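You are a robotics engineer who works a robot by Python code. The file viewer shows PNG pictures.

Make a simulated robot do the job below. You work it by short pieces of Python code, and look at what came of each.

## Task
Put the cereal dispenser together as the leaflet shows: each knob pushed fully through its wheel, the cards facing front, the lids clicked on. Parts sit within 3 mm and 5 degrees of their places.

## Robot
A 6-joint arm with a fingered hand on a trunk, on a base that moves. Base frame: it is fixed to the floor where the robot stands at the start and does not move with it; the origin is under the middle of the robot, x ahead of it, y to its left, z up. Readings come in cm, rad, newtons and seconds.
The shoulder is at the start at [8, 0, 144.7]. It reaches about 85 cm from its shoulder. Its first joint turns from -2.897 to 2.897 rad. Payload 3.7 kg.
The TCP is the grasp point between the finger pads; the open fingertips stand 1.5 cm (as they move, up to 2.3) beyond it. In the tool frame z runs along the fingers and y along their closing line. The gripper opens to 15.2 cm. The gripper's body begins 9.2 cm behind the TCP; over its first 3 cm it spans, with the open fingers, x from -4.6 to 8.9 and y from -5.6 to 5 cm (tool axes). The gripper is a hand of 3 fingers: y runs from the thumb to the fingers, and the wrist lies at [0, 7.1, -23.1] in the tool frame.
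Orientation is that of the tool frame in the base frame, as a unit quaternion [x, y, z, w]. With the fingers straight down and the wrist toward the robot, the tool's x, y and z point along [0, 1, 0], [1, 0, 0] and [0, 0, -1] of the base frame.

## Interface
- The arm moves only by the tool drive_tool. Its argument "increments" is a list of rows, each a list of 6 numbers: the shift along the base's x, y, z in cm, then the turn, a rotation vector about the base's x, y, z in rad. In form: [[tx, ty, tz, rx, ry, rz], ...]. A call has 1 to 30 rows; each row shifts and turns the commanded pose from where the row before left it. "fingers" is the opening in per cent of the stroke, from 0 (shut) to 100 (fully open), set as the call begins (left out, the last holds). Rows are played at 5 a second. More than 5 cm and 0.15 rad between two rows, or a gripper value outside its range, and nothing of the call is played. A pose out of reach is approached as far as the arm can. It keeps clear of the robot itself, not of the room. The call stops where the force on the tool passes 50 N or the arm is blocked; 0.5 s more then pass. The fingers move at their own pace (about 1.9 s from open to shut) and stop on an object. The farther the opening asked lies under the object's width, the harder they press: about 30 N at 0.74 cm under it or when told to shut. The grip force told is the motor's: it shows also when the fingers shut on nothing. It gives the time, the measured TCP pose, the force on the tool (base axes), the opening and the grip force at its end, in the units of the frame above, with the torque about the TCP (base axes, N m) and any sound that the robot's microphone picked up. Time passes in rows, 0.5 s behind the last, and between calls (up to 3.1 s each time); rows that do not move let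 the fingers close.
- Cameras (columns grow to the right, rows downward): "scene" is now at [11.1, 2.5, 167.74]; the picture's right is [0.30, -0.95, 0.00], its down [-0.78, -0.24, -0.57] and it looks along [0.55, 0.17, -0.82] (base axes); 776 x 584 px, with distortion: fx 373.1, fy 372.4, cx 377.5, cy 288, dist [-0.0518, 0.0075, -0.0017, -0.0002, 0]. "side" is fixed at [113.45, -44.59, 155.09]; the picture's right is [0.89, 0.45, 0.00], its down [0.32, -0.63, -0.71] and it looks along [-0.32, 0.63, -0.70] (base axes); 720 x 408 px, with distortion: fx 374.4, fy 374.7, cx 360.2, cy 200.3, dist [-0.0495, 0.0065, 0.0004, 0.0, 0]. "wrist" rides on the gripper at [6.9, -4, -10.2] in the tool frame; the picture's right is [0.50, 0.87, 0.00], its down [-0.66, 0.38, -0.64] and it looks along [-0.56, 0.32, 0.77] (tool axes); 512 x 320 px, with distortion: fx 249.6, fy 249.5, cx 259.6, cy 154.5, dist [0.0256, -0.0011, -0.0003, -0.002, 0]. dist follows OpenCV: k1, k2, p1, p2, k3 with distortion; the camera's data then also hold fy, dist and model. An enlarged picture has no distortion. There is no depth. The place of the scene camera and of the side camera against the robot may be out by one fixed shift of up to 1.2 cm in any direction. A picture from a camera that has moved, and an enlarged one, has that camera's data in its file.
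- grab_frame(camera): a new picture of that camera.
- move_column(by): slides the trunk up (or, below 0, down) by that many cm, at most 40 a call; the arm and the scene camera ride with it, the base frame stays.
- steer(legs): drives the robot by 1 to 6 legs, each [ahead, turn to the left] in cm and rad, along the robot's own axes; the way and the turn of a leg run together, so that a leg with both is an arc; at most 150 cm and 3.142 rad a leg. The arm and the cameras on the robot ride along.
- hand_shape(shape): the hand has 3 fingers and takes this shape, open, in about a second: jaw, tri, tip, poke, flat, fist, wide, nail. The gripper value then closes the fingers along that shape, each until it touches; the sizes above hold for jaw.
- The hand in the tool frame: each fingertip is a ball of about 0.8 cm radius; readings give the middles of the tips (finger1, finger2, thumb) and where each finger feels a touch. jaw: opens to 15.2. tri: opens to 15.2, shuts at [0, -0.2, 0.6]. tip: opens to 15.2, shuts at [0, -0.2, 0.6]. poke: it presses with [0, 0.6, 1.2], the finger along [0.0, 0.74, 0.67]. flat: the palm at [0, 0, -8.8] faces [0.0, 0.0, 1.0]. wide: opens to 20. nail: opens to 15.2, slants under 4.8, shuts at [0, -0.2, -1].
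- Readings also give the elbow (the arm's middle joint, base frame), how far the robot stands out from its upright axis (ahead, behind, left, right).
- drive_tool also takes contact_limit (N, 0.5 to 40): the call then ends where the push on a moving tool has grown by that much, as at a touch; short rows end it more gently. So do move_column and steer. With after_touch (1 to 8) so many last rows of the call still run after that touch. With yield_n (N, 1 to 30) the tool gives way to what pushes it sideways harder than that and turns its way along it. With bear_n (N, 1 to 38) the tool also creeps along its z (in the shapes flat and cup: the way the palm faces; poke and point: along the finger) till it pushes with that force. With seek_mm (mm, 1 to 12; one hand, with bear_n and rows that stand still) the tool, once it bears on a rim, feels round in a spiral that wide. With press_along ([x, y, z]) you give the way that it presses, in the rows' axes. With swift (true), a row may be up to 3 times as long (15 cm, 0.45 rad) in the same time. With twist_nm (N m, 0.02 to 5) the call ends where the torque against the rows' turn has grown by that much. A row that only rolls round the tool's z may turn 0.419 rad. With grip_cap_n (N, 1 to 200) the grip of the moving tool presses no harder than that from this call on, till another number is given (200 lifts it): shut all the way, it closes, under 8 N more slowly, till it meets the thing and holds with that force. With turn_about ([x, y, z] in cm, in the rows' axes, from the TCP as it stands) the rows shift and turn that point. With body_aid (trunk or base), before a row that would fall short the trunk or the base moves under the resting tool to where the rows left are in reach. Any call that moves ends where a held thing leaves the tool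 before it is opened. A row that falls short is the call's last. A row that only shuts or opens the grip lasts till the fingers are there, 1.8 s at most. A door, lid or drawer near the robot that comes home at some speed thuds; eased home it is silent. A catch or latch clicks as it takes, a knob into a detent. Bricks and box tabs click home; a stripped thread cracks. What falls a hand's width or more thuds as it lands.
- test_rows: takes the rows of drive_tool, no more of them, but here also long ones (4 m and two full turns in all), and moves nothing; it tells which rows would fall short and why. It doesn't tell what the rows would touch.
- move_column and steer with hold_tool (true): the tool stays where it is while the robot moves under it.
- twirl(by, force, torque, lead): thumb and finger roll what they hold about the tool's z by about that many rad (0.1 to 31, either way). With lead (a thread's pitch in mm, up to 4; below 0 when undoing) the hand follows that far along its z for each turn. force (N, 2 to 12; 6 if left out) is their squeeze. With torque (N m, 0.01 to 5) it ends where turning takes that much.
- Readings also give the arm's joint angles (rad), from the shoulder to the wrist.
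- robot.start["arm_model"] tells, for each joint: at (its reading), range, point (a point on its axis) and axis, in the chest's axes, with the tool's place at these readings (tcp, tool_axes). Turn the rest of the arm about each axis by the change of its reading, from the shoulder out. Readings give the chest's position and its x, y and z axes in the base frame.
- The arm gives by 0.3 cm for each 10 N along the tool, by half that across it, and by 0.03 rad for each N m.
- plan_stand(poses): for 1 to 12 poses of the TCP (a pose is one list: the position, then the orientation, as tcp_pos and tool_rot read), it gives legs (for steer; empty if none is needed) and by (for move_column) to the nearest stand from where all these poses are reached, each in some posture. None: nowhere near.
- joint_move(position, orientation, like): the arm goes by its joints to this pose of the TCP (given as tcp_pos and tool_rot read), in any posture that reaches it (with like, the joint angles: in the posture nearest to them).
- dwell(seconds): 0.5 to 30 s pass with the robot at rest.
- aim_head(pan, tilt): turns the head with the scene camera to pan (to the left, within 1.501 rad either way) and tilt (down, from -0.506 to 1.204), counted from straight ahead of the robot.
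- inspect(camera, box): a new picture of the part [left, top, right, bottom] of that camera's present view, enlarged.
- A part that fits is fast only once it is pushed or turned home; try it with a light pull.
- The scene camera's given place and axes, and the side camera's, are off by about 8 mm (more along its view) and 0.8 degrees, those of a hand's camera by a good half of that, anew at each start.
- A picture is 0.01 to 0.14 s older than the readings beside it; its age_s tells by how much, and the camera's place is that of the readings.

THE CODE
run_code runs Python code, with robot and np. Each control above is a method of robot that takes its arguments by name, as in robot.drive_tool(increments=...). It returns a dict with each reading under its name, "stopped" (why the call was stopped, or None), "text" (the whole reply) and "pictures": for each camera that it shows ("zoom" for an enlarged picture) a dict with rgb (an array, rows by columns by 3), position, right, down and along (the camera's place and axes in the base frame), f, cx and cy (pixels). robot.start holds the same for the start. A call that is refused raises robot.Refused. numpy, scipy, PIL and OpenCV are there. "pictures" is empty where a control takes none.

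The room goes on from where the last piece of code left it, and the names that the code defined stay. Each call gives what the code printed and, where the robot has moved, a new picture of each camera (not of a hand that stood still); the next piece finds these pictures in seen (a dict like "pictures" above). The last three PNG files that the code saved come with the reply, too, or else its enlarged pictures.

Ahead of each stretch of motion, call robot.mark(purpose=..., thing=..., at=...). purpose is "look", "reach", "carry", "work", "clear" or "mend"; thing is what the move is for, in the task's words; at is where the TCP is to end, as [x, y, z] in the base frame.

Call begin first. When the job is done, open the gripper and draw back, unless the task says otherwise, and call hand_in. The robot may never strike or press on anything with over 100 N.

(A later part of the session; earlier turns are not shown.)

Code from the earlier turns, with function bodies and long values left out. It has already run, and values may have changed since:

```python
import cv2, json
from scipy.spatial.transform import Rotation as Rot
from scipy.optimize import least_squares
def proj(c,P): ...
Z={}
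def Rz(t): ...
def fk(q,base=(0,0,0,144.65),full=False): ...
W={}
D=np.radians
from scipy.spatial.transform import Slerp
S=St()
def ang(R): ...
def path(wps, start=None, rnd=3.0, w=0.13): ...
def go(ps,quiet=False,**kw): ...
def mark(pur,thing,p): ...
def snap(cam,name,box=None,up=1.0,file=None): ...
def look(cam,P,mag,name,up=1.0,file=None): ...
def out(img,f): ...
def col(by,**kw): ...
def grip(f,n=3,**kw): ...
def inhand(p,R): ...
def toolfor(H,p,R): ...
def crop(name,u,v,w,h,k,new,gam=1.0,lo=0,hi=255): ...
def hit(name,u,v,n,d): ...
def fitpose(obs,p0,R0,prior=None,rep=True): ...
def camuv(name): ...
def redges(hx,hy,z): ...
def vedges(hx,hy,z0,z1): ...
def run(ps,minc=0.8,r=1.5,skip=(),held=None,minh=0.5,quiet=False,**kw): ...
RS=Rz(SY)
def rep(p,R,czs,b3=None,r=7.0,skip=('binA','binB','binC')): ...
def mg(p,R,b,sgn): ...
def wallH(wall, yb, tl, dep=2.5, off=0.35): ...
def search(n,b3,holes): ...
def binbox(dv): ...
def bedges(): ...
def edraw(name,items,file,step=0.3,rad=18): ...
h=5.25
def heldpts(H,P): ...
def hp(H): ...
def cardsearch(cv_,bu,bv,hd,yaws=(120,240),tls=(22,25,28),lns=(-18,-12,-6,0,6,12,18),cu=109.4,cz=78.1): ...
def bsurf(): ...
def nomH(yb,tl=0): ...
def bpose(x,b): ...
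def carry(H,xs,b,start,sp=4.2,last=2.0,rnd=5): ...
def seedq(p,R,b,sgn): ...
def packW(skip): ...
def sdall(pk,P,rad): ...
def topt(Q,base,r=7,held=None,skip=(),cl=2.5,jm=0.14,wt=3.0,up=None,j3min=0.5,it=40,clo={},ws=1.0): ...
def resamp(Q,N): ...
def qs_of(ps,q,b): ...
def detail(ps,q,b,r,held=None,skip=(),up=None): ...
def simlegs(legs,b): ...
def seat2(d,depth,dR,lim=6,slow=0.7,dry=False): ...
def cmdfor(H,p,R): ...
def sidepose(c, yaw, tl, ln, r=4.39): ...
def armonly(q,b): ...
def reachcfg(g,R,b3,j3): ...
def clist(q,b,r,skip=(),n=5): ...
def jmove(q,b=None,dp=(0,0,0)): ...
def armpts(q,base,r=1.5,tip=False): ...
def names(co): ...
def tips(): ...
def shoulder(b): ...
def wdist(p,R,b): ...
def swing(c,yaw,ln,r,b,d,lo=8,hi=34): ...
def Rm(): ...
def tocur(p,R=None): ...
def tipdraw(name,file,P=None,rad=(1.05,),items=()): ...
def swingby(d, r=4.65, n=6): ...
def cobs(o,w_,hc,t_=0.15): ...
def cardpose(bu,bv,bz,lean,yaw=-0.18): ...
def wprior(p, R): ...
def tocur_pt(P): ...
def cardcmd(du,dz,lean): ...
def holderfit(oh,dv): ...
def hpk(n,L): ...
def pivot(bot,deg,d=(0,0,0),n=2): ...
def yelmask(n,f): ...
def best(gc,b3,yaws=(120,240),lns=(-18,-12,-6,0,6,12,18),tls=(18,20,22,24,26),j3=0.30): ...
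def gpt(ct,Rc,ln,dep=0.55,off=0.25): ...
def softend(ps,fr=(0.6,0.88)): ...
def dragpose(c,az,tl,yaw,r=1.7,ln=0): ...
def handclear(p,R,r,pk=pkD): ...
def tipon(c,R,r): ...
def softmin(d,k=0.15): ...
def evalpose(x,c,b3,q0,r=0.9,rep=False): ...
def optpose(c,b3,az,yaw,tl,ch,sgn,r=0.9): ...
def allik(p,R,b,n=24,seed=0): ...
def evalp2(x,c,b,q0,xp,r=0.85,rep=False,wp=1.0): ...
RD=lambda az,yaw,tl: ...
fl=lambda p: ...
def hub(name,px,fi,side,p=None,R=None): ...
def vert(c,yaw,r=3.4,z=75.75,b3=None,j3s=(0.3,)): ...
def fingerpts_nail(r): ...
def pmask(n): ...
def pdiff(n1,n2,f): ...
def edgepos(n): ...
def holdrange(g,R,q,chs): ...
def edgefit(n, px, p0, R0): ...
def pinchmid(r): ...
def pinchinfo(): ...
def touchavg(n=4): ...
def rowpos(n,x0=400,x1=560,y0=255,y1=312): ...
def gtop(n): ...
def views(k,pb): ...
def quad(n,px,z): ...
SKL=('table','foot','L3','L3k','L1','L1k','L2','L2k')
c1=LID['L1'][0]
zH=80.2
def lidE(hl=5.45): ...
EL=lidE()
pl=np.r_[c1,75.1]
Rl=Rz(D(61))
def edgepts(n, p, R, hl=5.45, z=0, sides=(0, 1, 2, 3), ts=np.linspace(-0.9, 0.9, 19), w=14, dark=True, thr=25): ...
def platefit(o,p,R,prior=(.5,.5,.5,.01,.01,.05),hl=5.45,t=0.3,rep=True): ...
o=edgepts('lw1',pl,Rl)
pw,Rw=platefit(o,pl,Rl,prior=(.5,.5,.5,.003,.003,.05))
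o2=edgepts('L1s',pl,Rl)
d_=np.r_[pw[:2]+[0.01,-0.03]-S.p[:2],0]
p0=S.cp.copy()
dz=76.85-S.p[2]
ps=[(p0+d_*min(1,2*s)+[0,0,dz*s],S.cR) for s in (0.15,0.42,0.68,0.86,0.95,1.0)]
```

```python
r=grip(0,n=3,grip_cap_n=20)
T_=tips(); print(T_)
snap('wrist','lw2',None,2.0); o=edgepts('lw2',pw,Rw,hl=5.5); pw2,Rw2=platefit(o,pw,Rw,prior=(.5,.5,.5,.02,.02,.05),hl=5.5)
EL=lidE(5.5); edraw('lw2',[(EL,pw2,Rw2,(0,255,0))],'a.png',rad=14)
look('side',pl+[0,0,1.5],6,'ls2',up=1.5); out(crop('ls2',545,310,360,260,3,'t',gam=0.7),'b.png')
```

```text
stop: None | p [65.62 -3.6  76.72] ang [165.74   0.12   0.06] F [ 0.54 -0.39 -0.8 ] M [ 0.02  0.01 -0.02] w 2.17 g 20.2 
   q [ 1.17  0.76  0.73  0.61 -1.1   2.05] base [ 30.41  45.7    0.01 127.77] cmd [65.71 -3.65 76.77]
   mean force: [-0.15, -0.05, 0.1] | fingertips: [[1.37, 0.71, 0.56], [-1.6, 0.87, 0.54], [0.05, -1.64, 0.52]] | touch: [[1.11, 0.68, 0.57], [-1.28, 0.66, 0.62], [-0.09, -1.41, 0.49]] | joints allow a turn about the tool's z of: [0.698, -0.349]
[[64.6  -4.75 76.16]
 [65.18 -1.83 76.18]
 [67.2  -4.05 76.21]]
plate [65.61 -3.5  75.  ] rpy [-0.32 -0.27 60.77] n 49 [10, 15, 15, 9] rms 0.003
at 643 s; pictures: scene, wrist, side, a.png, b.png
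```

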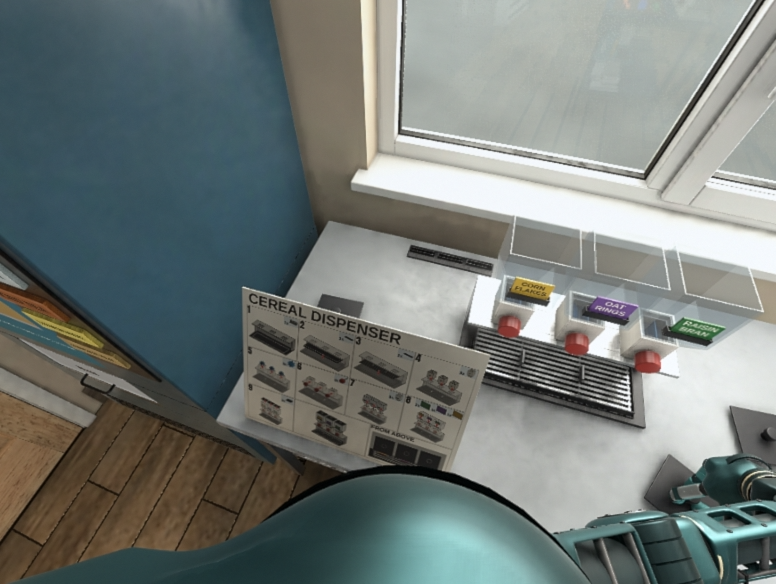

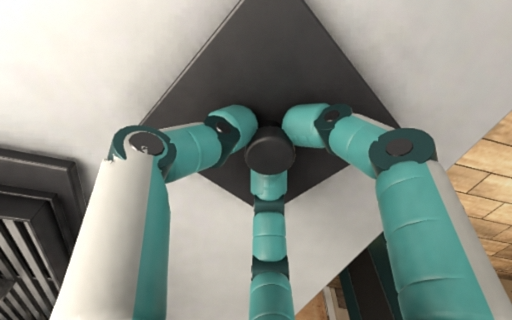

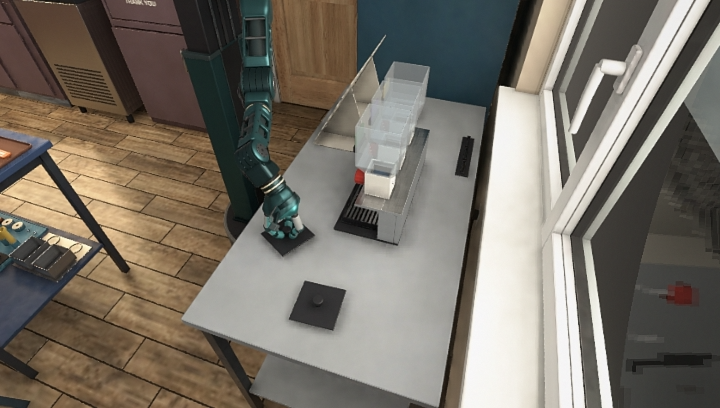

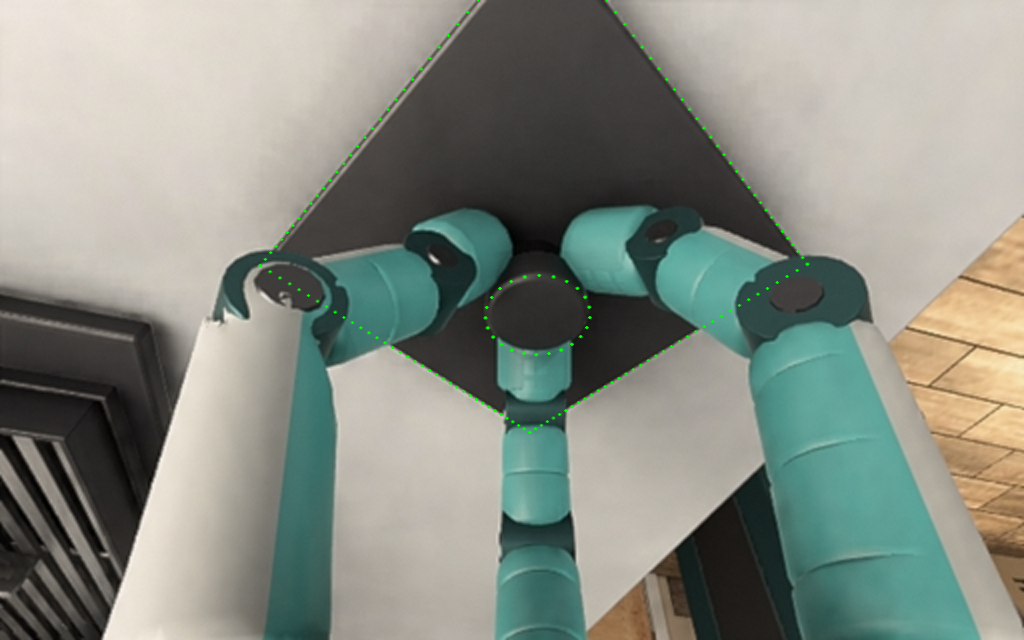

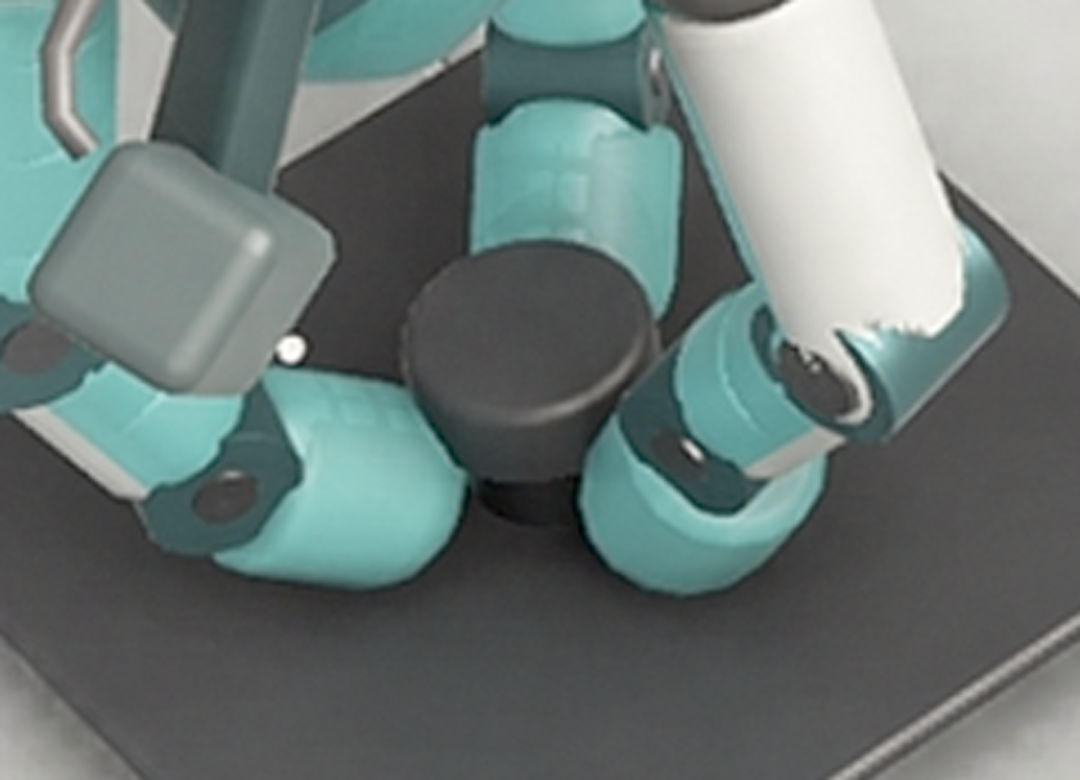

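```python
Hl=inhand(pw2,Rw2)
gx=np.linspace(-5.5,5.5,7)
LP=np.array([(x,y,z) for x in gx for y in gx for z in (0,-0.3) if max(abs(x),abs(y))>5]+[(x*0.9,y*0.9,-1.0) for x in gx for y in gx if max(abs(x),abs(y))>5]+[(0,0,-1.0)])
HP=heldpts(Hl,LP); W.pop('L1'); W.pop('L1k')
CH=147.3; b=tuple(S.base[:3])+(CH,); p_s,R_s=fk(S.q,b)
pE,RE=toolfor(Hl,(88.37,22.83,111.6),Rz(D(90-0.25))); print(pE,ang(RE))
sl=Slerp([0,1],Rot.from_matrix([R_s,RE]))
wps=[(np.array([68,-0.5,109]),sl(0.1).as_matrix(),4.0),(np.array([74,7,115.3]),sl(0.4).as_matrix(),4.0),(pE+[-2.5,-3,1.6],sl(0.95).as_matrix(),3.6),(pE,RE,1.6)]
ps=softend(path(wps,start=(p_s,R_s),rnd=5))
detail(ps,S.q,b,1.7,held=HP)
```

```text
[ 88.45  22.76 113.32] [194.72  -0.24  -0.16]
[66.  -3.1 98.1] yaw 166 tilt 0 m 0.82 j3 0.86 held 11.2 BR (14.1, 'BR') 
[ 66.7  -2.2 101.9] yaw 167 tilt 0 m 0.68 j3 1.05 held 10.0 BR (12.96, 'BR') 
[ 67.4  -1.3 105.6] yaw 168 tilt 0 m 0.56 j3 1.19 held 9.0 BR (11.78, 'BR') 
[ 68.6   0.2 108.8] yaw 169 tilt 0 m 0.47 j3 1.31 held 7.4 BR (10.6, 'BR') 
[ 70.2   2.3 111.3] yaw 172 tilt 0 m 0.38 j3 1.40 held 5.5 BR (9.3, 'BR') 
[ 72.3   4.9 113.4] yaw 175 tilt 0 m 0.31 j3 1.48 held 4.3 BR (7.95, 'BR') 
[ 74.5   7.5 114.7] yaw 178 tilt 0 m 0.27 j3 1.52 held 3.7 BR (7.26, 'BR') 
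[ 76.8  10.  115.2] yaw 181 tilt 0 m 0.26 j3 1.54 held 3.4 BR (6.02, 'BR') 
[ 79.2  12.6 115.1] yaw 184 tilt 0 m 0.27 j3 1.53 held 3.3 BR (4.82, 'BR') 
[ 81.6  15.1 115.1] yaw 187 tilt 0 m 0.28 j3 1.52 held 3.2 BR (4.4, 'BR') 
[ 83.9  17.6 115. ] yaw 191 tilt 0 m 0.30 j3 1.49 held 3.1 BR (4.3, 'BM') 
[ 85.7  19.6 114.7] yaw 193 tilt 0 m 0.32 j3 1.45 held 2.9 BR (4.04, 'BM') 
[ 87.1  21.1 114.2] yaw 194 tilt 0 m 0.35 j3 1.43 held 2.4 BM (3.55, 'BM') 
[ 88.   22.2 113.6] yaw 194 tilt 0 m 0.38 j3 1.40 held 1.8 BM (2.96, 'BM') 
[ 88.3  22.5 113.4] yaw 195 tilt 0 m 0.39 j3 1.40 held 1.6 BM (2.78, 'BM') 
[ 88.4  22.7 113.4] yaw 195 tilt 0 m 0.39 j3 1.39 held 1.5 BM (2.7, 'BM') 
[ 88.4  22.8 113.3] yaw 195 tilt 0 m 0.40 j3 1.39 held 1.5 BM (2.66, 'BM')
at 643 s; pictures: none, as the robot has not moved
```

```python
mark('carry','lid',(88.4,22.8,111.1))
r=col(CH-S.base[3])
ps=softend(path(wps,rnd=5))
r=run(ps,minc=1.5,r=1.7,held=HP,minh=1.0)
pbm=np.array([88.37,22.83,109.05])
def lviews(k,pb,Rb=None):
    Rb=RS if Rb is None else Rb
    pl_,Rl_=hp(Hl); it=[(redges(h,h,0)+vedges(h,h,0,-4),pb,Rb,(0,255,0)),(redges(5.5,5.5,0),pl_,Rl_,(255,0,0))]
    look('side',pb+[0,0,1],6,'s'+k,up=1.5); edraw('s'+k,it,'a.png',rad=10,step=0.5)
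    snap('wrist','w'+k,None,2.0); edraw('w'+k,it,'b.png',rad=12,step=0.5)
    look('scene',pb+[0,0,1],5,'c'+k,up=1.5); edraw('c'+k,it,'c.png',rad=12,step=0.5)
lviews('m1',pbm)
```

```text
stop: None | p [65.66 -3.61 96.19] ang [165.78   0.11   0.02] F [-0.06 -0.39 -0.6 ] M [0.01 0.02 0.06] w 2.16 g 19.7 
   q [ 1.17  0.76  0.73  0.61 -1.1   2.05] base [ 30.41  45.7    0.01 147.27] cmd [65.71 -3.65 96.3 ]
   fingertips: [[1.37, 0.71, 0.56], [-1.6, 0.87, 0.54], [0.05, -1.64, 0.52]] | touch: [[1.0, 0.66, 0.63], [-1.27, 0.78, 0.75], [-0.03, -1.52, 0.68]]
 rows 17 bad [] margin 0.26 jump 0.19 clear (2.66, 'BM', 16) ('held', (1.5, 'BM', 16)) q [ 0.52  0.76  1.39  0.46 -1.61  2.51]
stop: None | p [ 88.44  22.69 113.41] ang [194.55  -0.23   0.07] F [-0.9   0.05 -1.7 ] M [ 0.01 -0.    0.  ] w 2.17 g 20.5 
   q [ 0.53  0.76  1.39  0.47 -1.61  2.52] base [ 30.41  45.7    0.01 147.27] cmd [ 88.45  22.76 113.32]
   fingertips: [[1.37, 0.71, 0.56], [-1.6, 0.87, 0.54], [0.05, -1.64, 0.52]] | touch: [[1.13, 0.56, 0.69], [-1.26, 0.74, 0.79], [-0.03, -1.38, 0.55]] | joints allow a turn about the tool's z of: [0.524, -1.047]
at 649 s; pictures: scene, wrist, side, a.png, b.png, c.png
```

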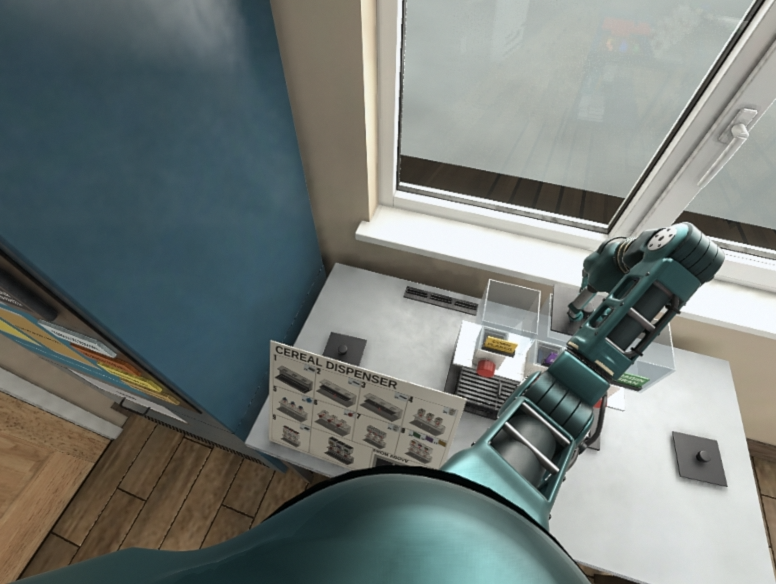

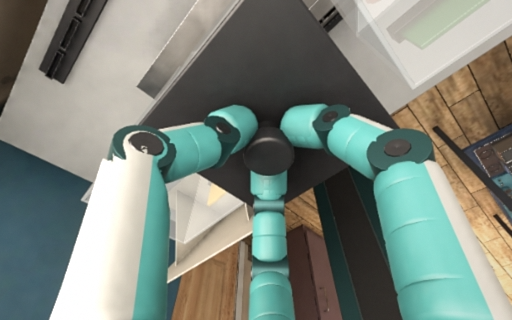

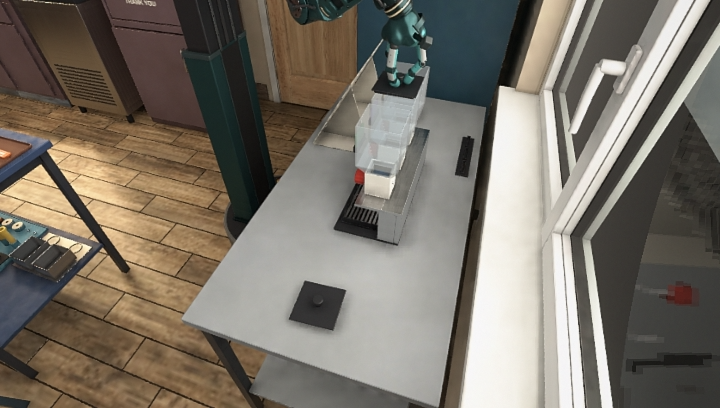

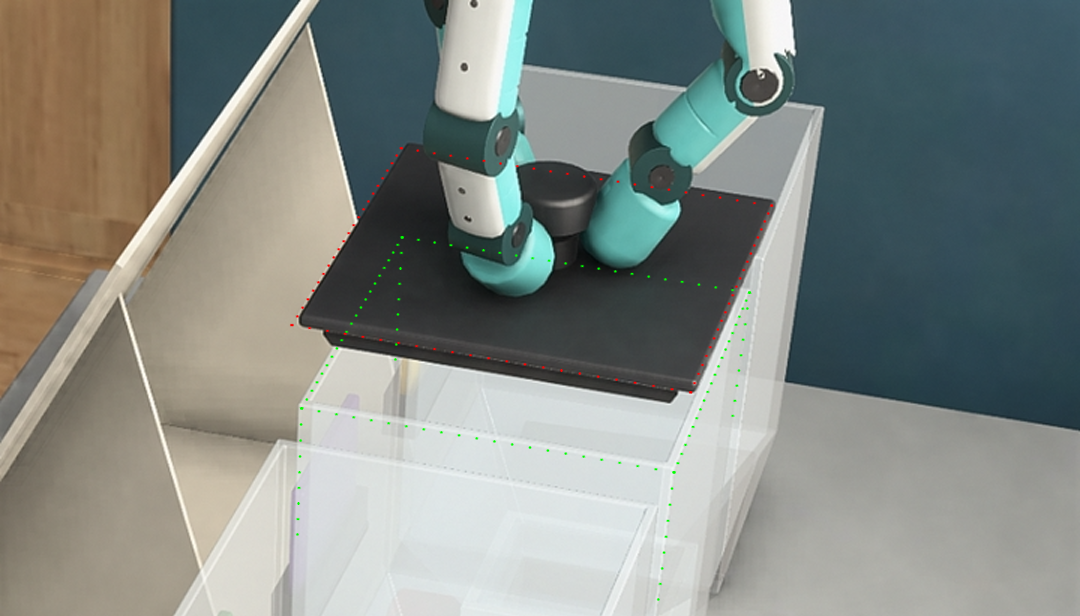

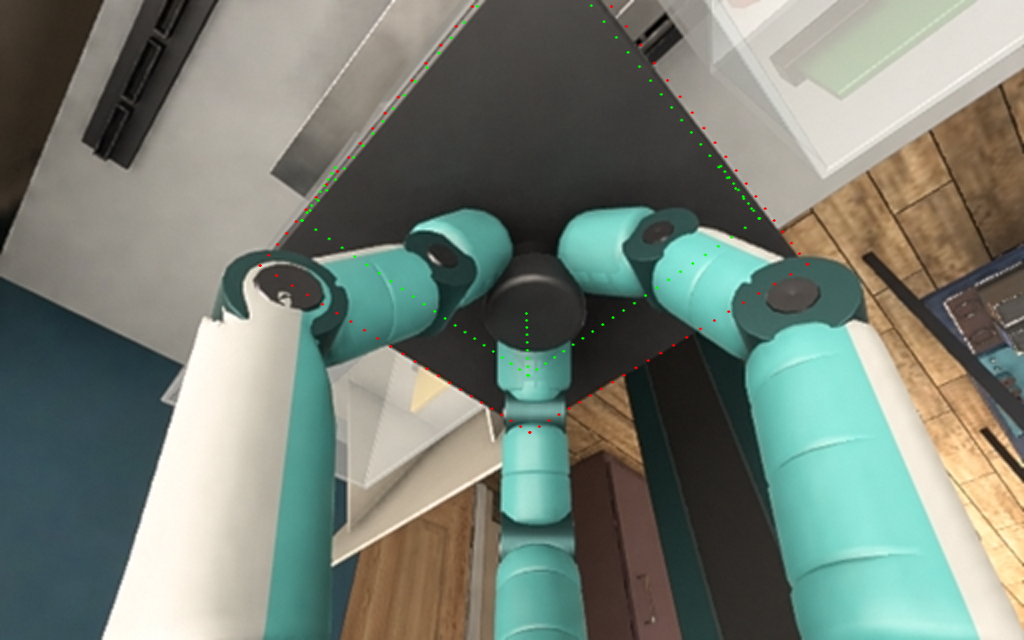

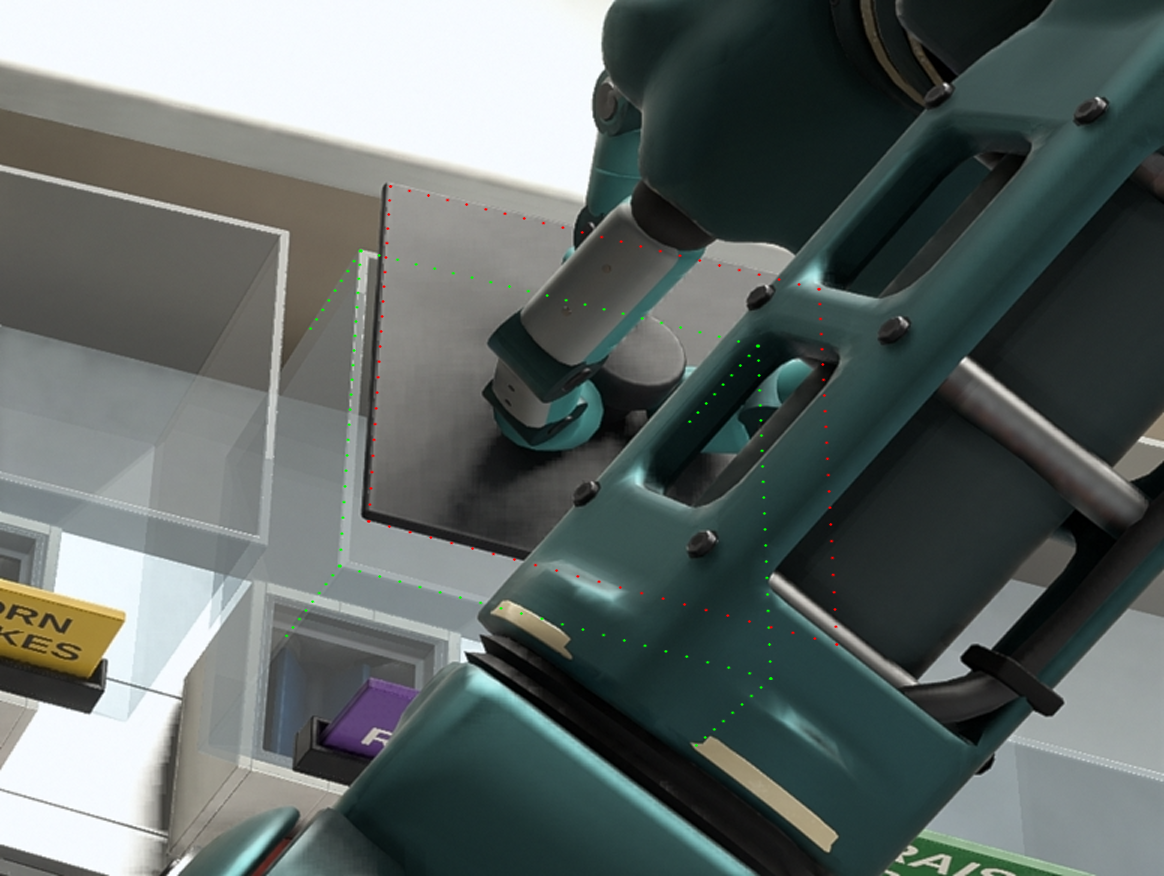

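```python
a=crop('sm1',345,360,160,160,4,'A1',gam=0.6); b_=crop('sm1',680,420,160,160,4,'A2',gam=0.6); out(np.hstack([a,b_]),'a.png')
a=crop('sm1',420,160,120,120,4,'A3',gam=0.6); b_=crop('sm1',770,240,120,120,4,'A4',gam=0.6); out(np.hstack([a,b_]),'b.png')
a=crop('cm1',380,220,130,130,4,'B1',gam=0.9); b_=crop('cm1',365,540,130,130,4,'B2',gam=0.9); out(np.hstack([a,b_]),'c.png')
```

```text
at 649 s; pictures: a.png, b.png, c.png
```

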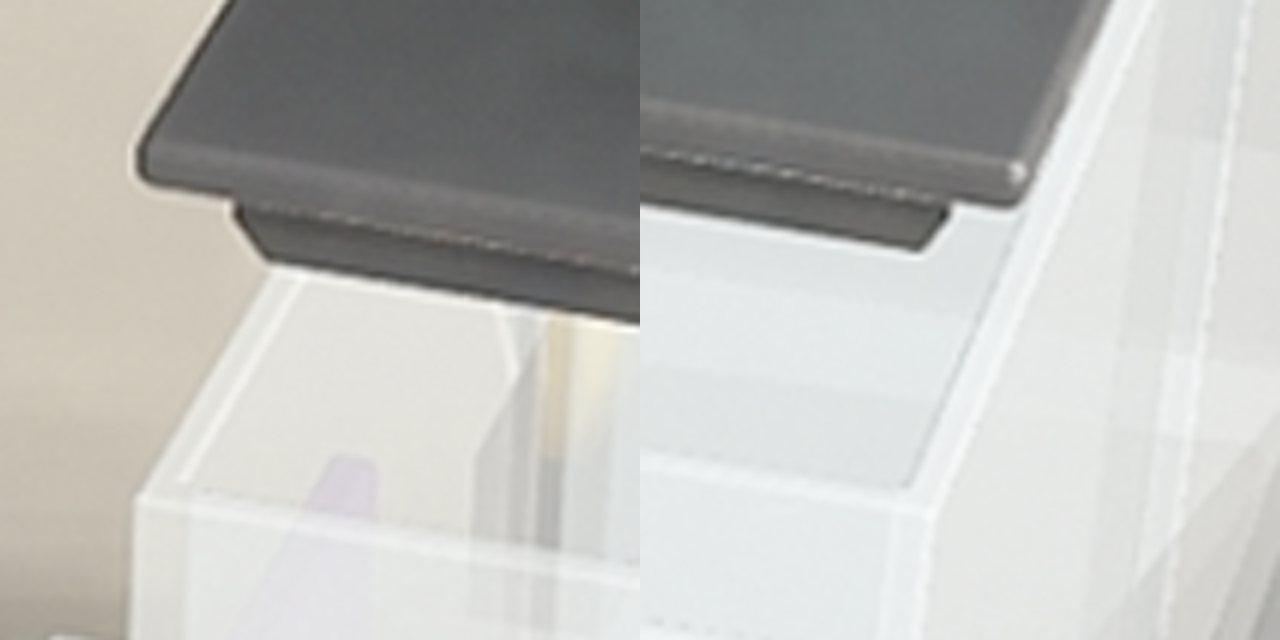

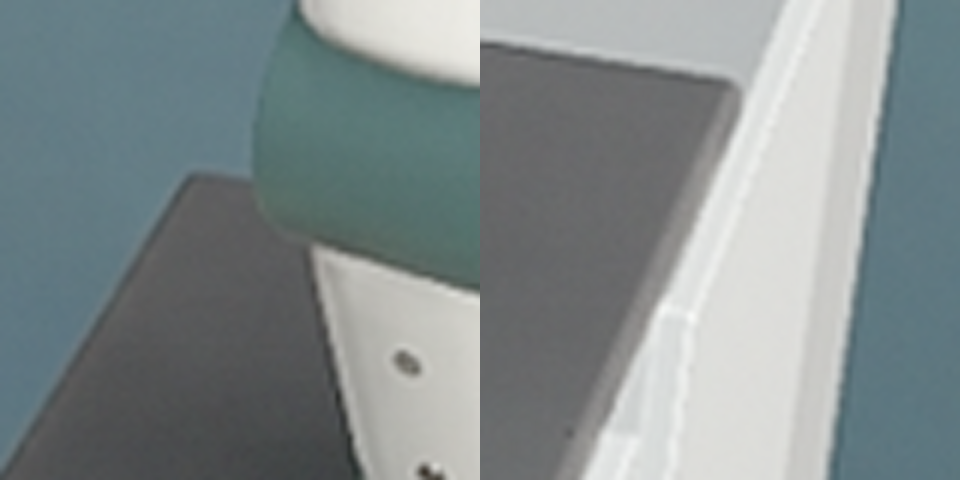

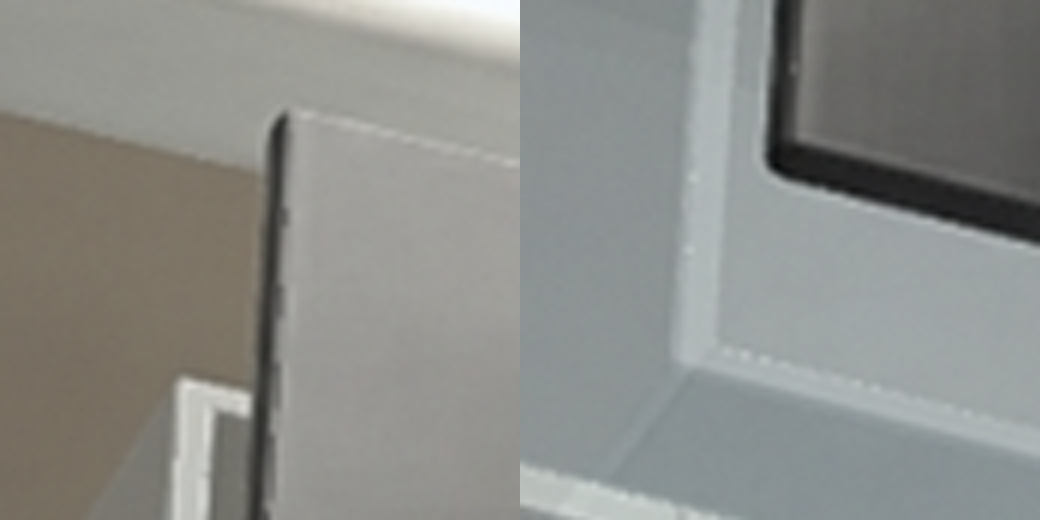

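```python
ob=[('A1',136,497,(-h,-h,0)),('A2',295,513,(h,-h,0)),('A4',213,312,(h,h,0)),('B1',176,376,(h,h,0)),('B2',151,361,(-h,h,0))]
pb_,Rb_=fitpose(ob,pbm,RS,prior=[1,1,1,.003,.003,.03])
pl_,Rl_=hp(Hl); Rl_=Rl_@Rz(D(-90)); print(pl_,Rot.from_matrix(Rl_).as_euler('xyz',degrees=True))
for L_ in (5.4,5.45,5.5):
    ol=[('A1',137,186,(-L_,-L_,-.4)),('A1',137,146,(-L_,-L_,0)),('A2',384,212,(L_,-L_,-.4)),('A3',187,170,(-L_,L_,0)),('A4',265,80,(L_,L_,0)),('B1',283,106,(L_,L_,0)),('B1',268,124,(L_,L_,-.4)),('B2',244,175,(-L_,L_,-.4))]
    pf,Rf=fitpose(ol,pl_,Rl_,prior=[1,1,1,.03,.03,.03]); print(L_,pf-pb_)
for px,n in (((233,213),'A1'),((268,262),'A1'),((310,212),'A2'),((286,252),'A2')):
    print([np.round(Rf.T@(hit(n,*px,[0,1,0],pf[1]-vv)-pf),2) for vv in (4.95,4.65)])
o=edgepts('wm1',*hp(Hl),hl=5.45,thr=15); platefit(o,*hp(Hl),prior=(.5,.5,.5,.02,.02,.05),hl=5.45,t=0.4)
```

```text
fit [ 88.27  22.94 109.17] rpy [ 0.79 -0.1  -0.09] res [  2.8   8.1 120.4   2.1   1.9]
[ 88.37  22.77 111.69] [ 0.23 -0.01 -0.41]
fit [ 88.48  22.99 111.86] rpy [ 0.02 -0.08 -0.23] res [16.2 17.8 10.4  8.1 15.1  6.2 17.6  0.9]
5.4 [0.21 0.05 2.68]
fit [ 88.5   22.94 111.89] rpy [-0.45  0.07 -0.27] res [ 5.5 15.2  3.7  4.2  4.5  6.8 12.8  3.4]
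5.45 [ 0.22 -0.    2.71]
fit [ 88.52  22.9  111.91] rpy [-0.72  0.05 -0.22] res [ 2.3 13.9  6.   0.3  5.2 12.4  5.4  8.3]
5.5 [ 0.24 -0.04  2.74]
[array([-4.95, -4.96, -0.77]), array([-5.03, -4.66, -0.93])]
[array([-4.69, -4.96, -1.09]), array([-4.77, -4.65, -1.25])]
[array([ 4.89, -4.92, -0.79]), array([ 4.84, -4.62, -0.96])]
[array([ 4.76, -4.92, -1.11]), array([ 4.71, -4.62, -1.28])]
plate [ 88.29  22.79 111.76] rpy [-1.4  -0.77 89.52] n 42 [4, 14, 15, 9] rms 0.006
at 649 s; pictures: none, as the robot has not moved
```

```python
ob=[('A1',136,497,(-h,-h,0)),('A2',295,513,(h,-h,0)),('B1',176,376,(h,h,0)),('B2',151,361,(-h,h,0))]
pb_,Rb_=fitpose(ob,pbm,RS,prior=[1,1,1,.003,.003,.03])
L_=5.47
ol=[('A1',137,186,(-L_,-L_,-.4)),('A2',384,212,(L_,-L_,-.4)),('A3',187,170,(-L_,L_,0)),('A4',265,80,(L_,L_,0)),('B1',283,106,(L_,L_,0)),('B2',244,175,(-L_,L_,-.4))]
pf,Rf=fitpose(ol,pl_,Rl_,prior=[1,1,1,.03,.03,.03]); print(pf-pb_)
o=edgepts('sm1',pf,Rf,hl=5.47,thr=15,w=8); 
print(len(o)); platefit(o,pf,Rf,prior=(.3,.05,.3,.03,.03,.05),hl=5.47,t=0.4)
# plug centre against the opening, side view only
for vv in (4.95,):
    a=hit('A1',233,213,[0,1,0],pf[1]-vv); b_=hit('A2',310,212,[0,1,0],pf[1]-vv); print('plug',a,b_,(a[0]+b_[0])/2)
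    a=hit('A1',183,484,[0,1,0],pb_[1]-5); b_=hit('A2',265,490,[0,1,0],pb_[1]-5); print('opening',a,b_,(a[0]+b_[0])/2)
```

```text
fit [ 88.33  22.9  109.13] rpy [ 0.09 -0.05 -0.18] res [7.7 2.4 2.1 1. ]
fit [ 88.5   22.93 111.89] rpy [-0.64  0.18 -0.17] res [2.5 1.4 0.5 2.6 4.  7.6]
[0.17 0.03 2.76]
39
plate [ 88.35  24.1  111.49] rpy [-1.17  1.34 -0.08] n 39 [7, 12, 1, 19] rms 0.008
plug [ 83.54  17.98 111.19] [ 93.38  17.98 111.15] 88.45849436994051
opening [ 83.27  17.9  109.14] [ 93.32  17.9  109.1 ] 88.29509455919586
at 649 s; pictures: none, as the robot has not moved
```

```python
def lower(dxy,rv,dz,fr=(0.12,0.3,0.5,0.65,0.78,0.87,0.94,1.0),**kw):
    p0=S.cp.copy(); R0=S.cR.copy(); c0=p0+R0@Hl[0]; ps=[]
    for s in fr:
        k=min(1,s/0.45); Rr=Rot.from_rotvec(np.radians(rv)*k).as_matrix()
        ps.append((c0+Rr@(p0-c0)+np.r_[np.array(dxy)*k,dz*s],Rr@R0))
    return run(ps,minc=-1,r=1.7,skip=('BL','BM','BR'),**kw)
z0=S.p[2]
r=lower((-0.17,-0.03),(0.6,-0.1,0),-2.3,contact_limit=4); print('down',z0-S.p[2])
def lv2(k,pb,u=545,v=330):
    look('side',pb+[0,0,1],6,'s'+k,up=1.5); out(crop('s'+k,u,v,560,380,2,'t',gam=0.7),'a.png')
    look('scene',pb+[0,0,1],5,'c'+k,up=1.5,file='b.png')
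lv2('m2',pbm)
```

```text
rows 8 bad [] margin 0.40 jump 0.01 clear (6.19, 'cp', 7)  q [ 0.53  0.73  1.36  0.48 -1.56  2.49]
stop: None | p [ 88.28  22.69 111.15] ang [194.52  -0.33   0.47] F [-0.45  0.38  2.  ] M [-0.04  0.01 -0.02] w 2.22 g 20.1 
   q [ 0.53  0.73  1.36  0.47 -1.56  2.49] base [ 30.41  45.7    0.01 147.27] cmd [ 88.27  22.71 111.02]
   fingertips: [[1.37, 0.71, 0.56], [-1.6, 0.87, 0.54], [0.05, -1.64, 0.52]] | touch: [[1.17, 0.55, 0.72], [-1.3, 0.72, 0.64], [-0.03, -1.41, 0.58]] | joints allow a turn about the tool's z of: [0.524, -1.396]
down 2.2562815718845144
at 651 s; pictures: scene, wrist, side, a.png, b.png
```

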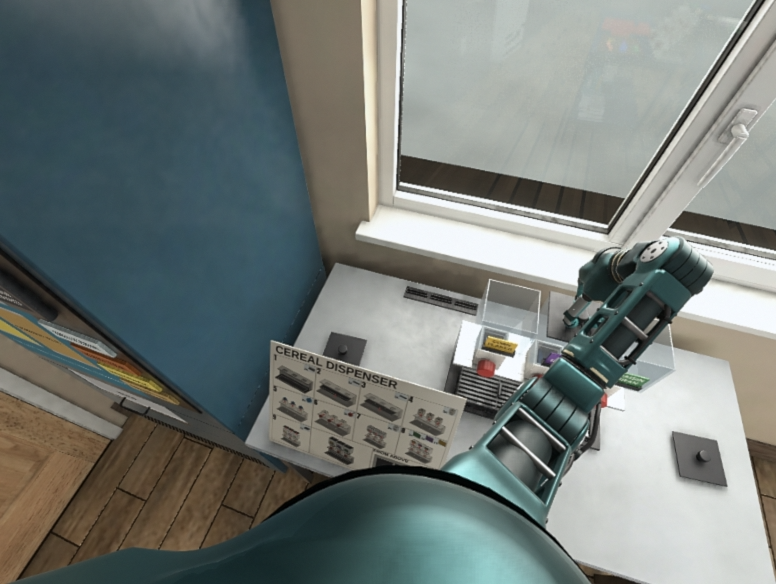

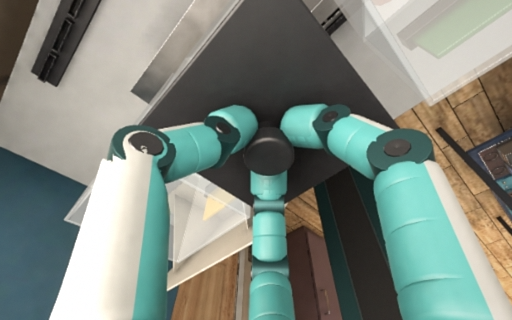

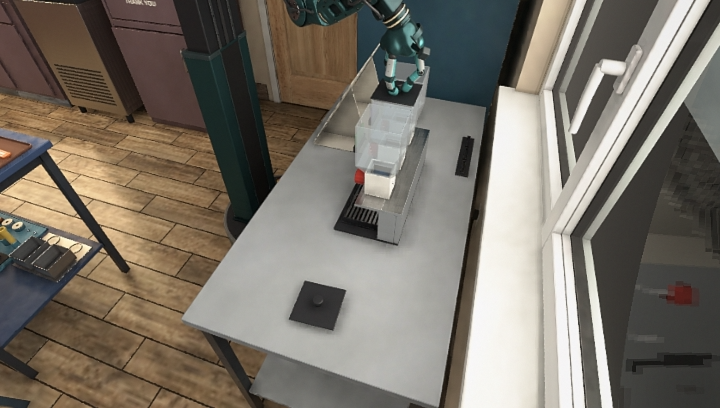

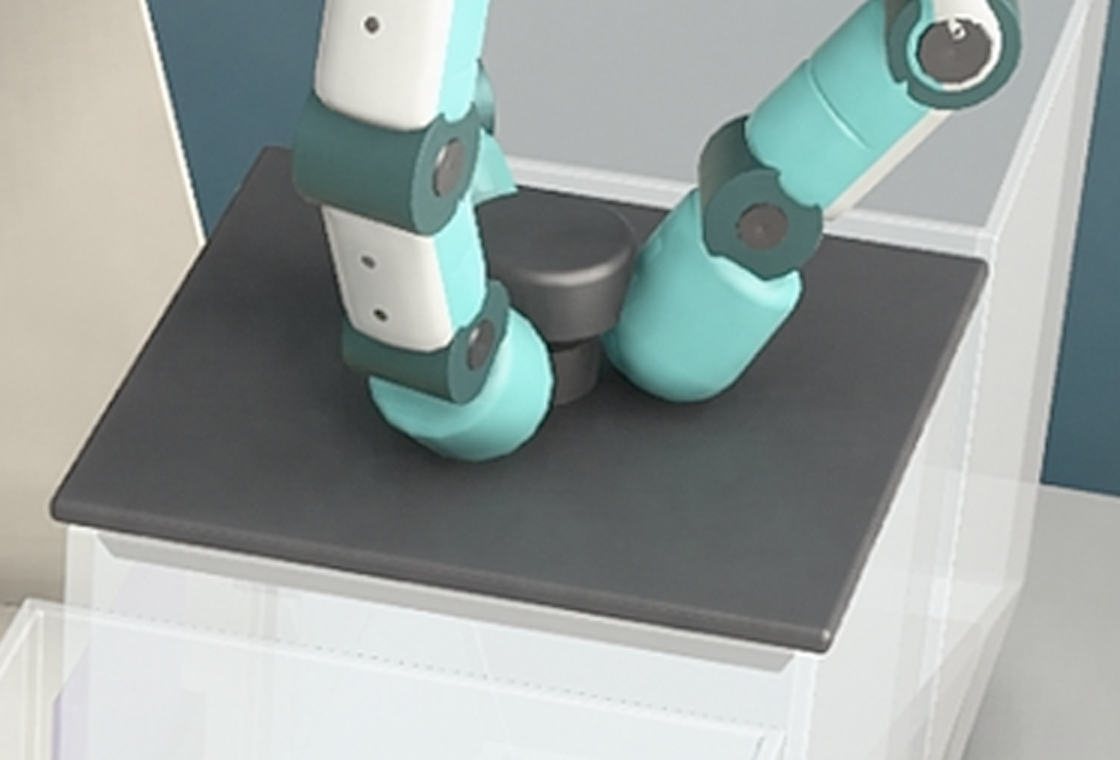

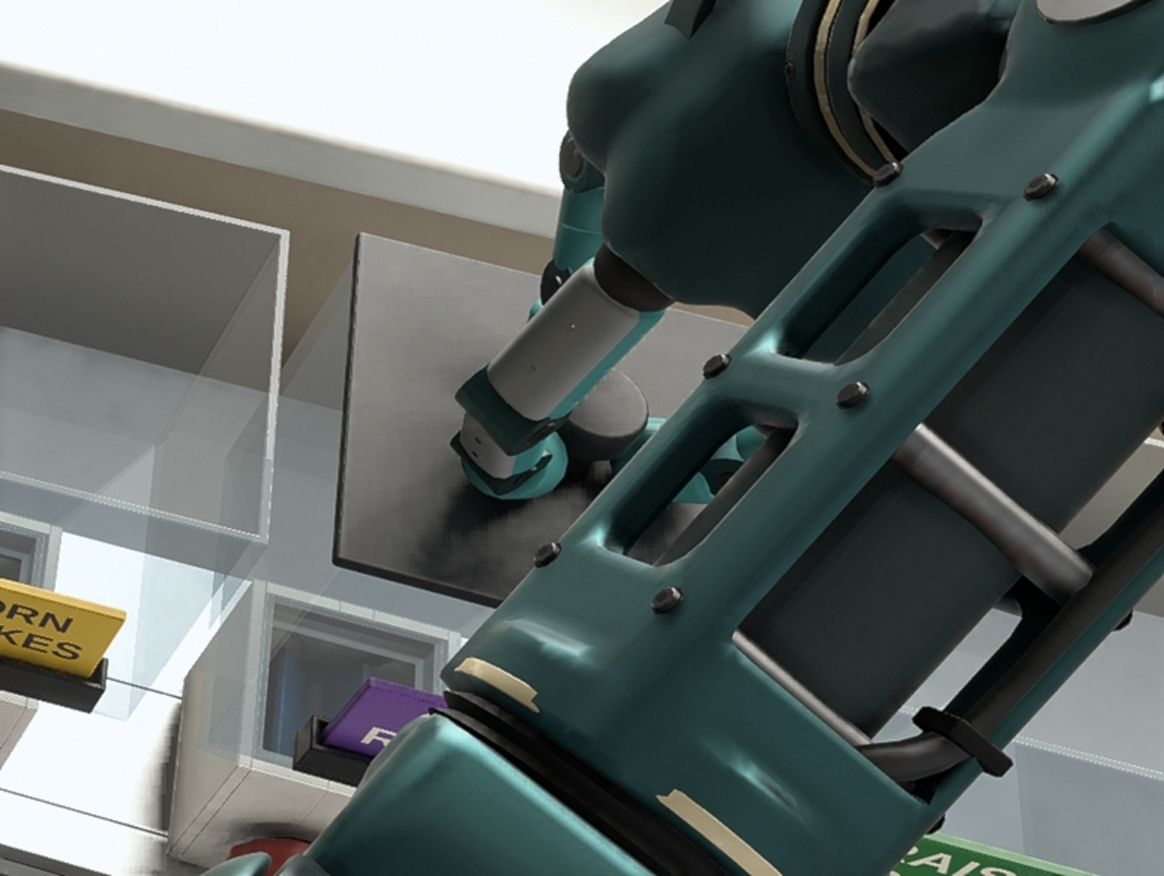

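```python
mark('work','lid',S.p+[0,0,-0.3])
p0=S.cp.copy(); R0=S.cR.copy(); z1=S.p[2]
r=go([(p0+[0,0,-0.11*i],R0) for i in range(1,9)],contact_limit=18); print('down',z1-S.p[2]); print(r['text'])
lv2('m3',pbm)
```

```text
stop: None | p [ 88.4   22.61 110.94] ang [194.54  -0.07   0.29] F [ 0.03  0.2  15.6 ] M [-0.09  0.06  0.  ] w 2.32 g 19.9 
   q [ 0.53  0.73  1.35  0.47 -1.55  2.48] base [ 30.41  45.7    0.01 147.28] cmd [ 88.27  22.71 110.14]
   fingertips: [[1.37, 0.71, 0.56], [-1.6, 0.87, 0.54], [0.05, -1.64, 0.52]] | touch: [[1.16, 0.6, 0.82], [-1.29, 0.76, 0.63], [-0.04, -1.51, 0.62]] | joints allow a turn about the tool's z of: [0.524, -1.396] | heard: snap
down 0.2154653570557059
t: 653.5
tcp_pos: [83.58, 36.54, 111.0]
tool_rot: [0.837, -0.546, -0.002, -0.002]
wrist_force: [0.0, 0.2, 15.6]
moment: [-0.1, 0.04, 0.0]
width: 2.32
grasp_force: 19.9
shape: jaw
fingertips: [[1.37, 0.71, 0.56], [-1.6, 0.87, 0.54], [0.05, -1.64, 0.52]]
touch: [[1.16, 0.6, 0.82], [-1.29, 0.76, 0.63], [-0.04, -1.51, 0.62]]
joint angles: [0.532, 0.733, 0.0, 1.347, 0.471, -1.548, 2.484]
elbow: [54.47, 42.28, 124.18]
joints allow a turn about the tool's z of: [0.524, -1.396]
trunk travel left (down, up): [-83.2, 0.8]
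robot x, y, heading: [22.73, 49.92, 0.17]
stands out: [65.7, 26.8, 30.4, 31.8]
chest position: [22.4, 50.05, 147.19]
chest axes: [[0.9861, 0.1661, 0.002], [-0.1661, 0.9861, -0.0008], [-0.0021, 0.0005, 1.0]]
head pan, tilt: [0.302, 0.963]
heard: snap
at 653 s; pictures: scene, wrist, side, a.png, b.png
```

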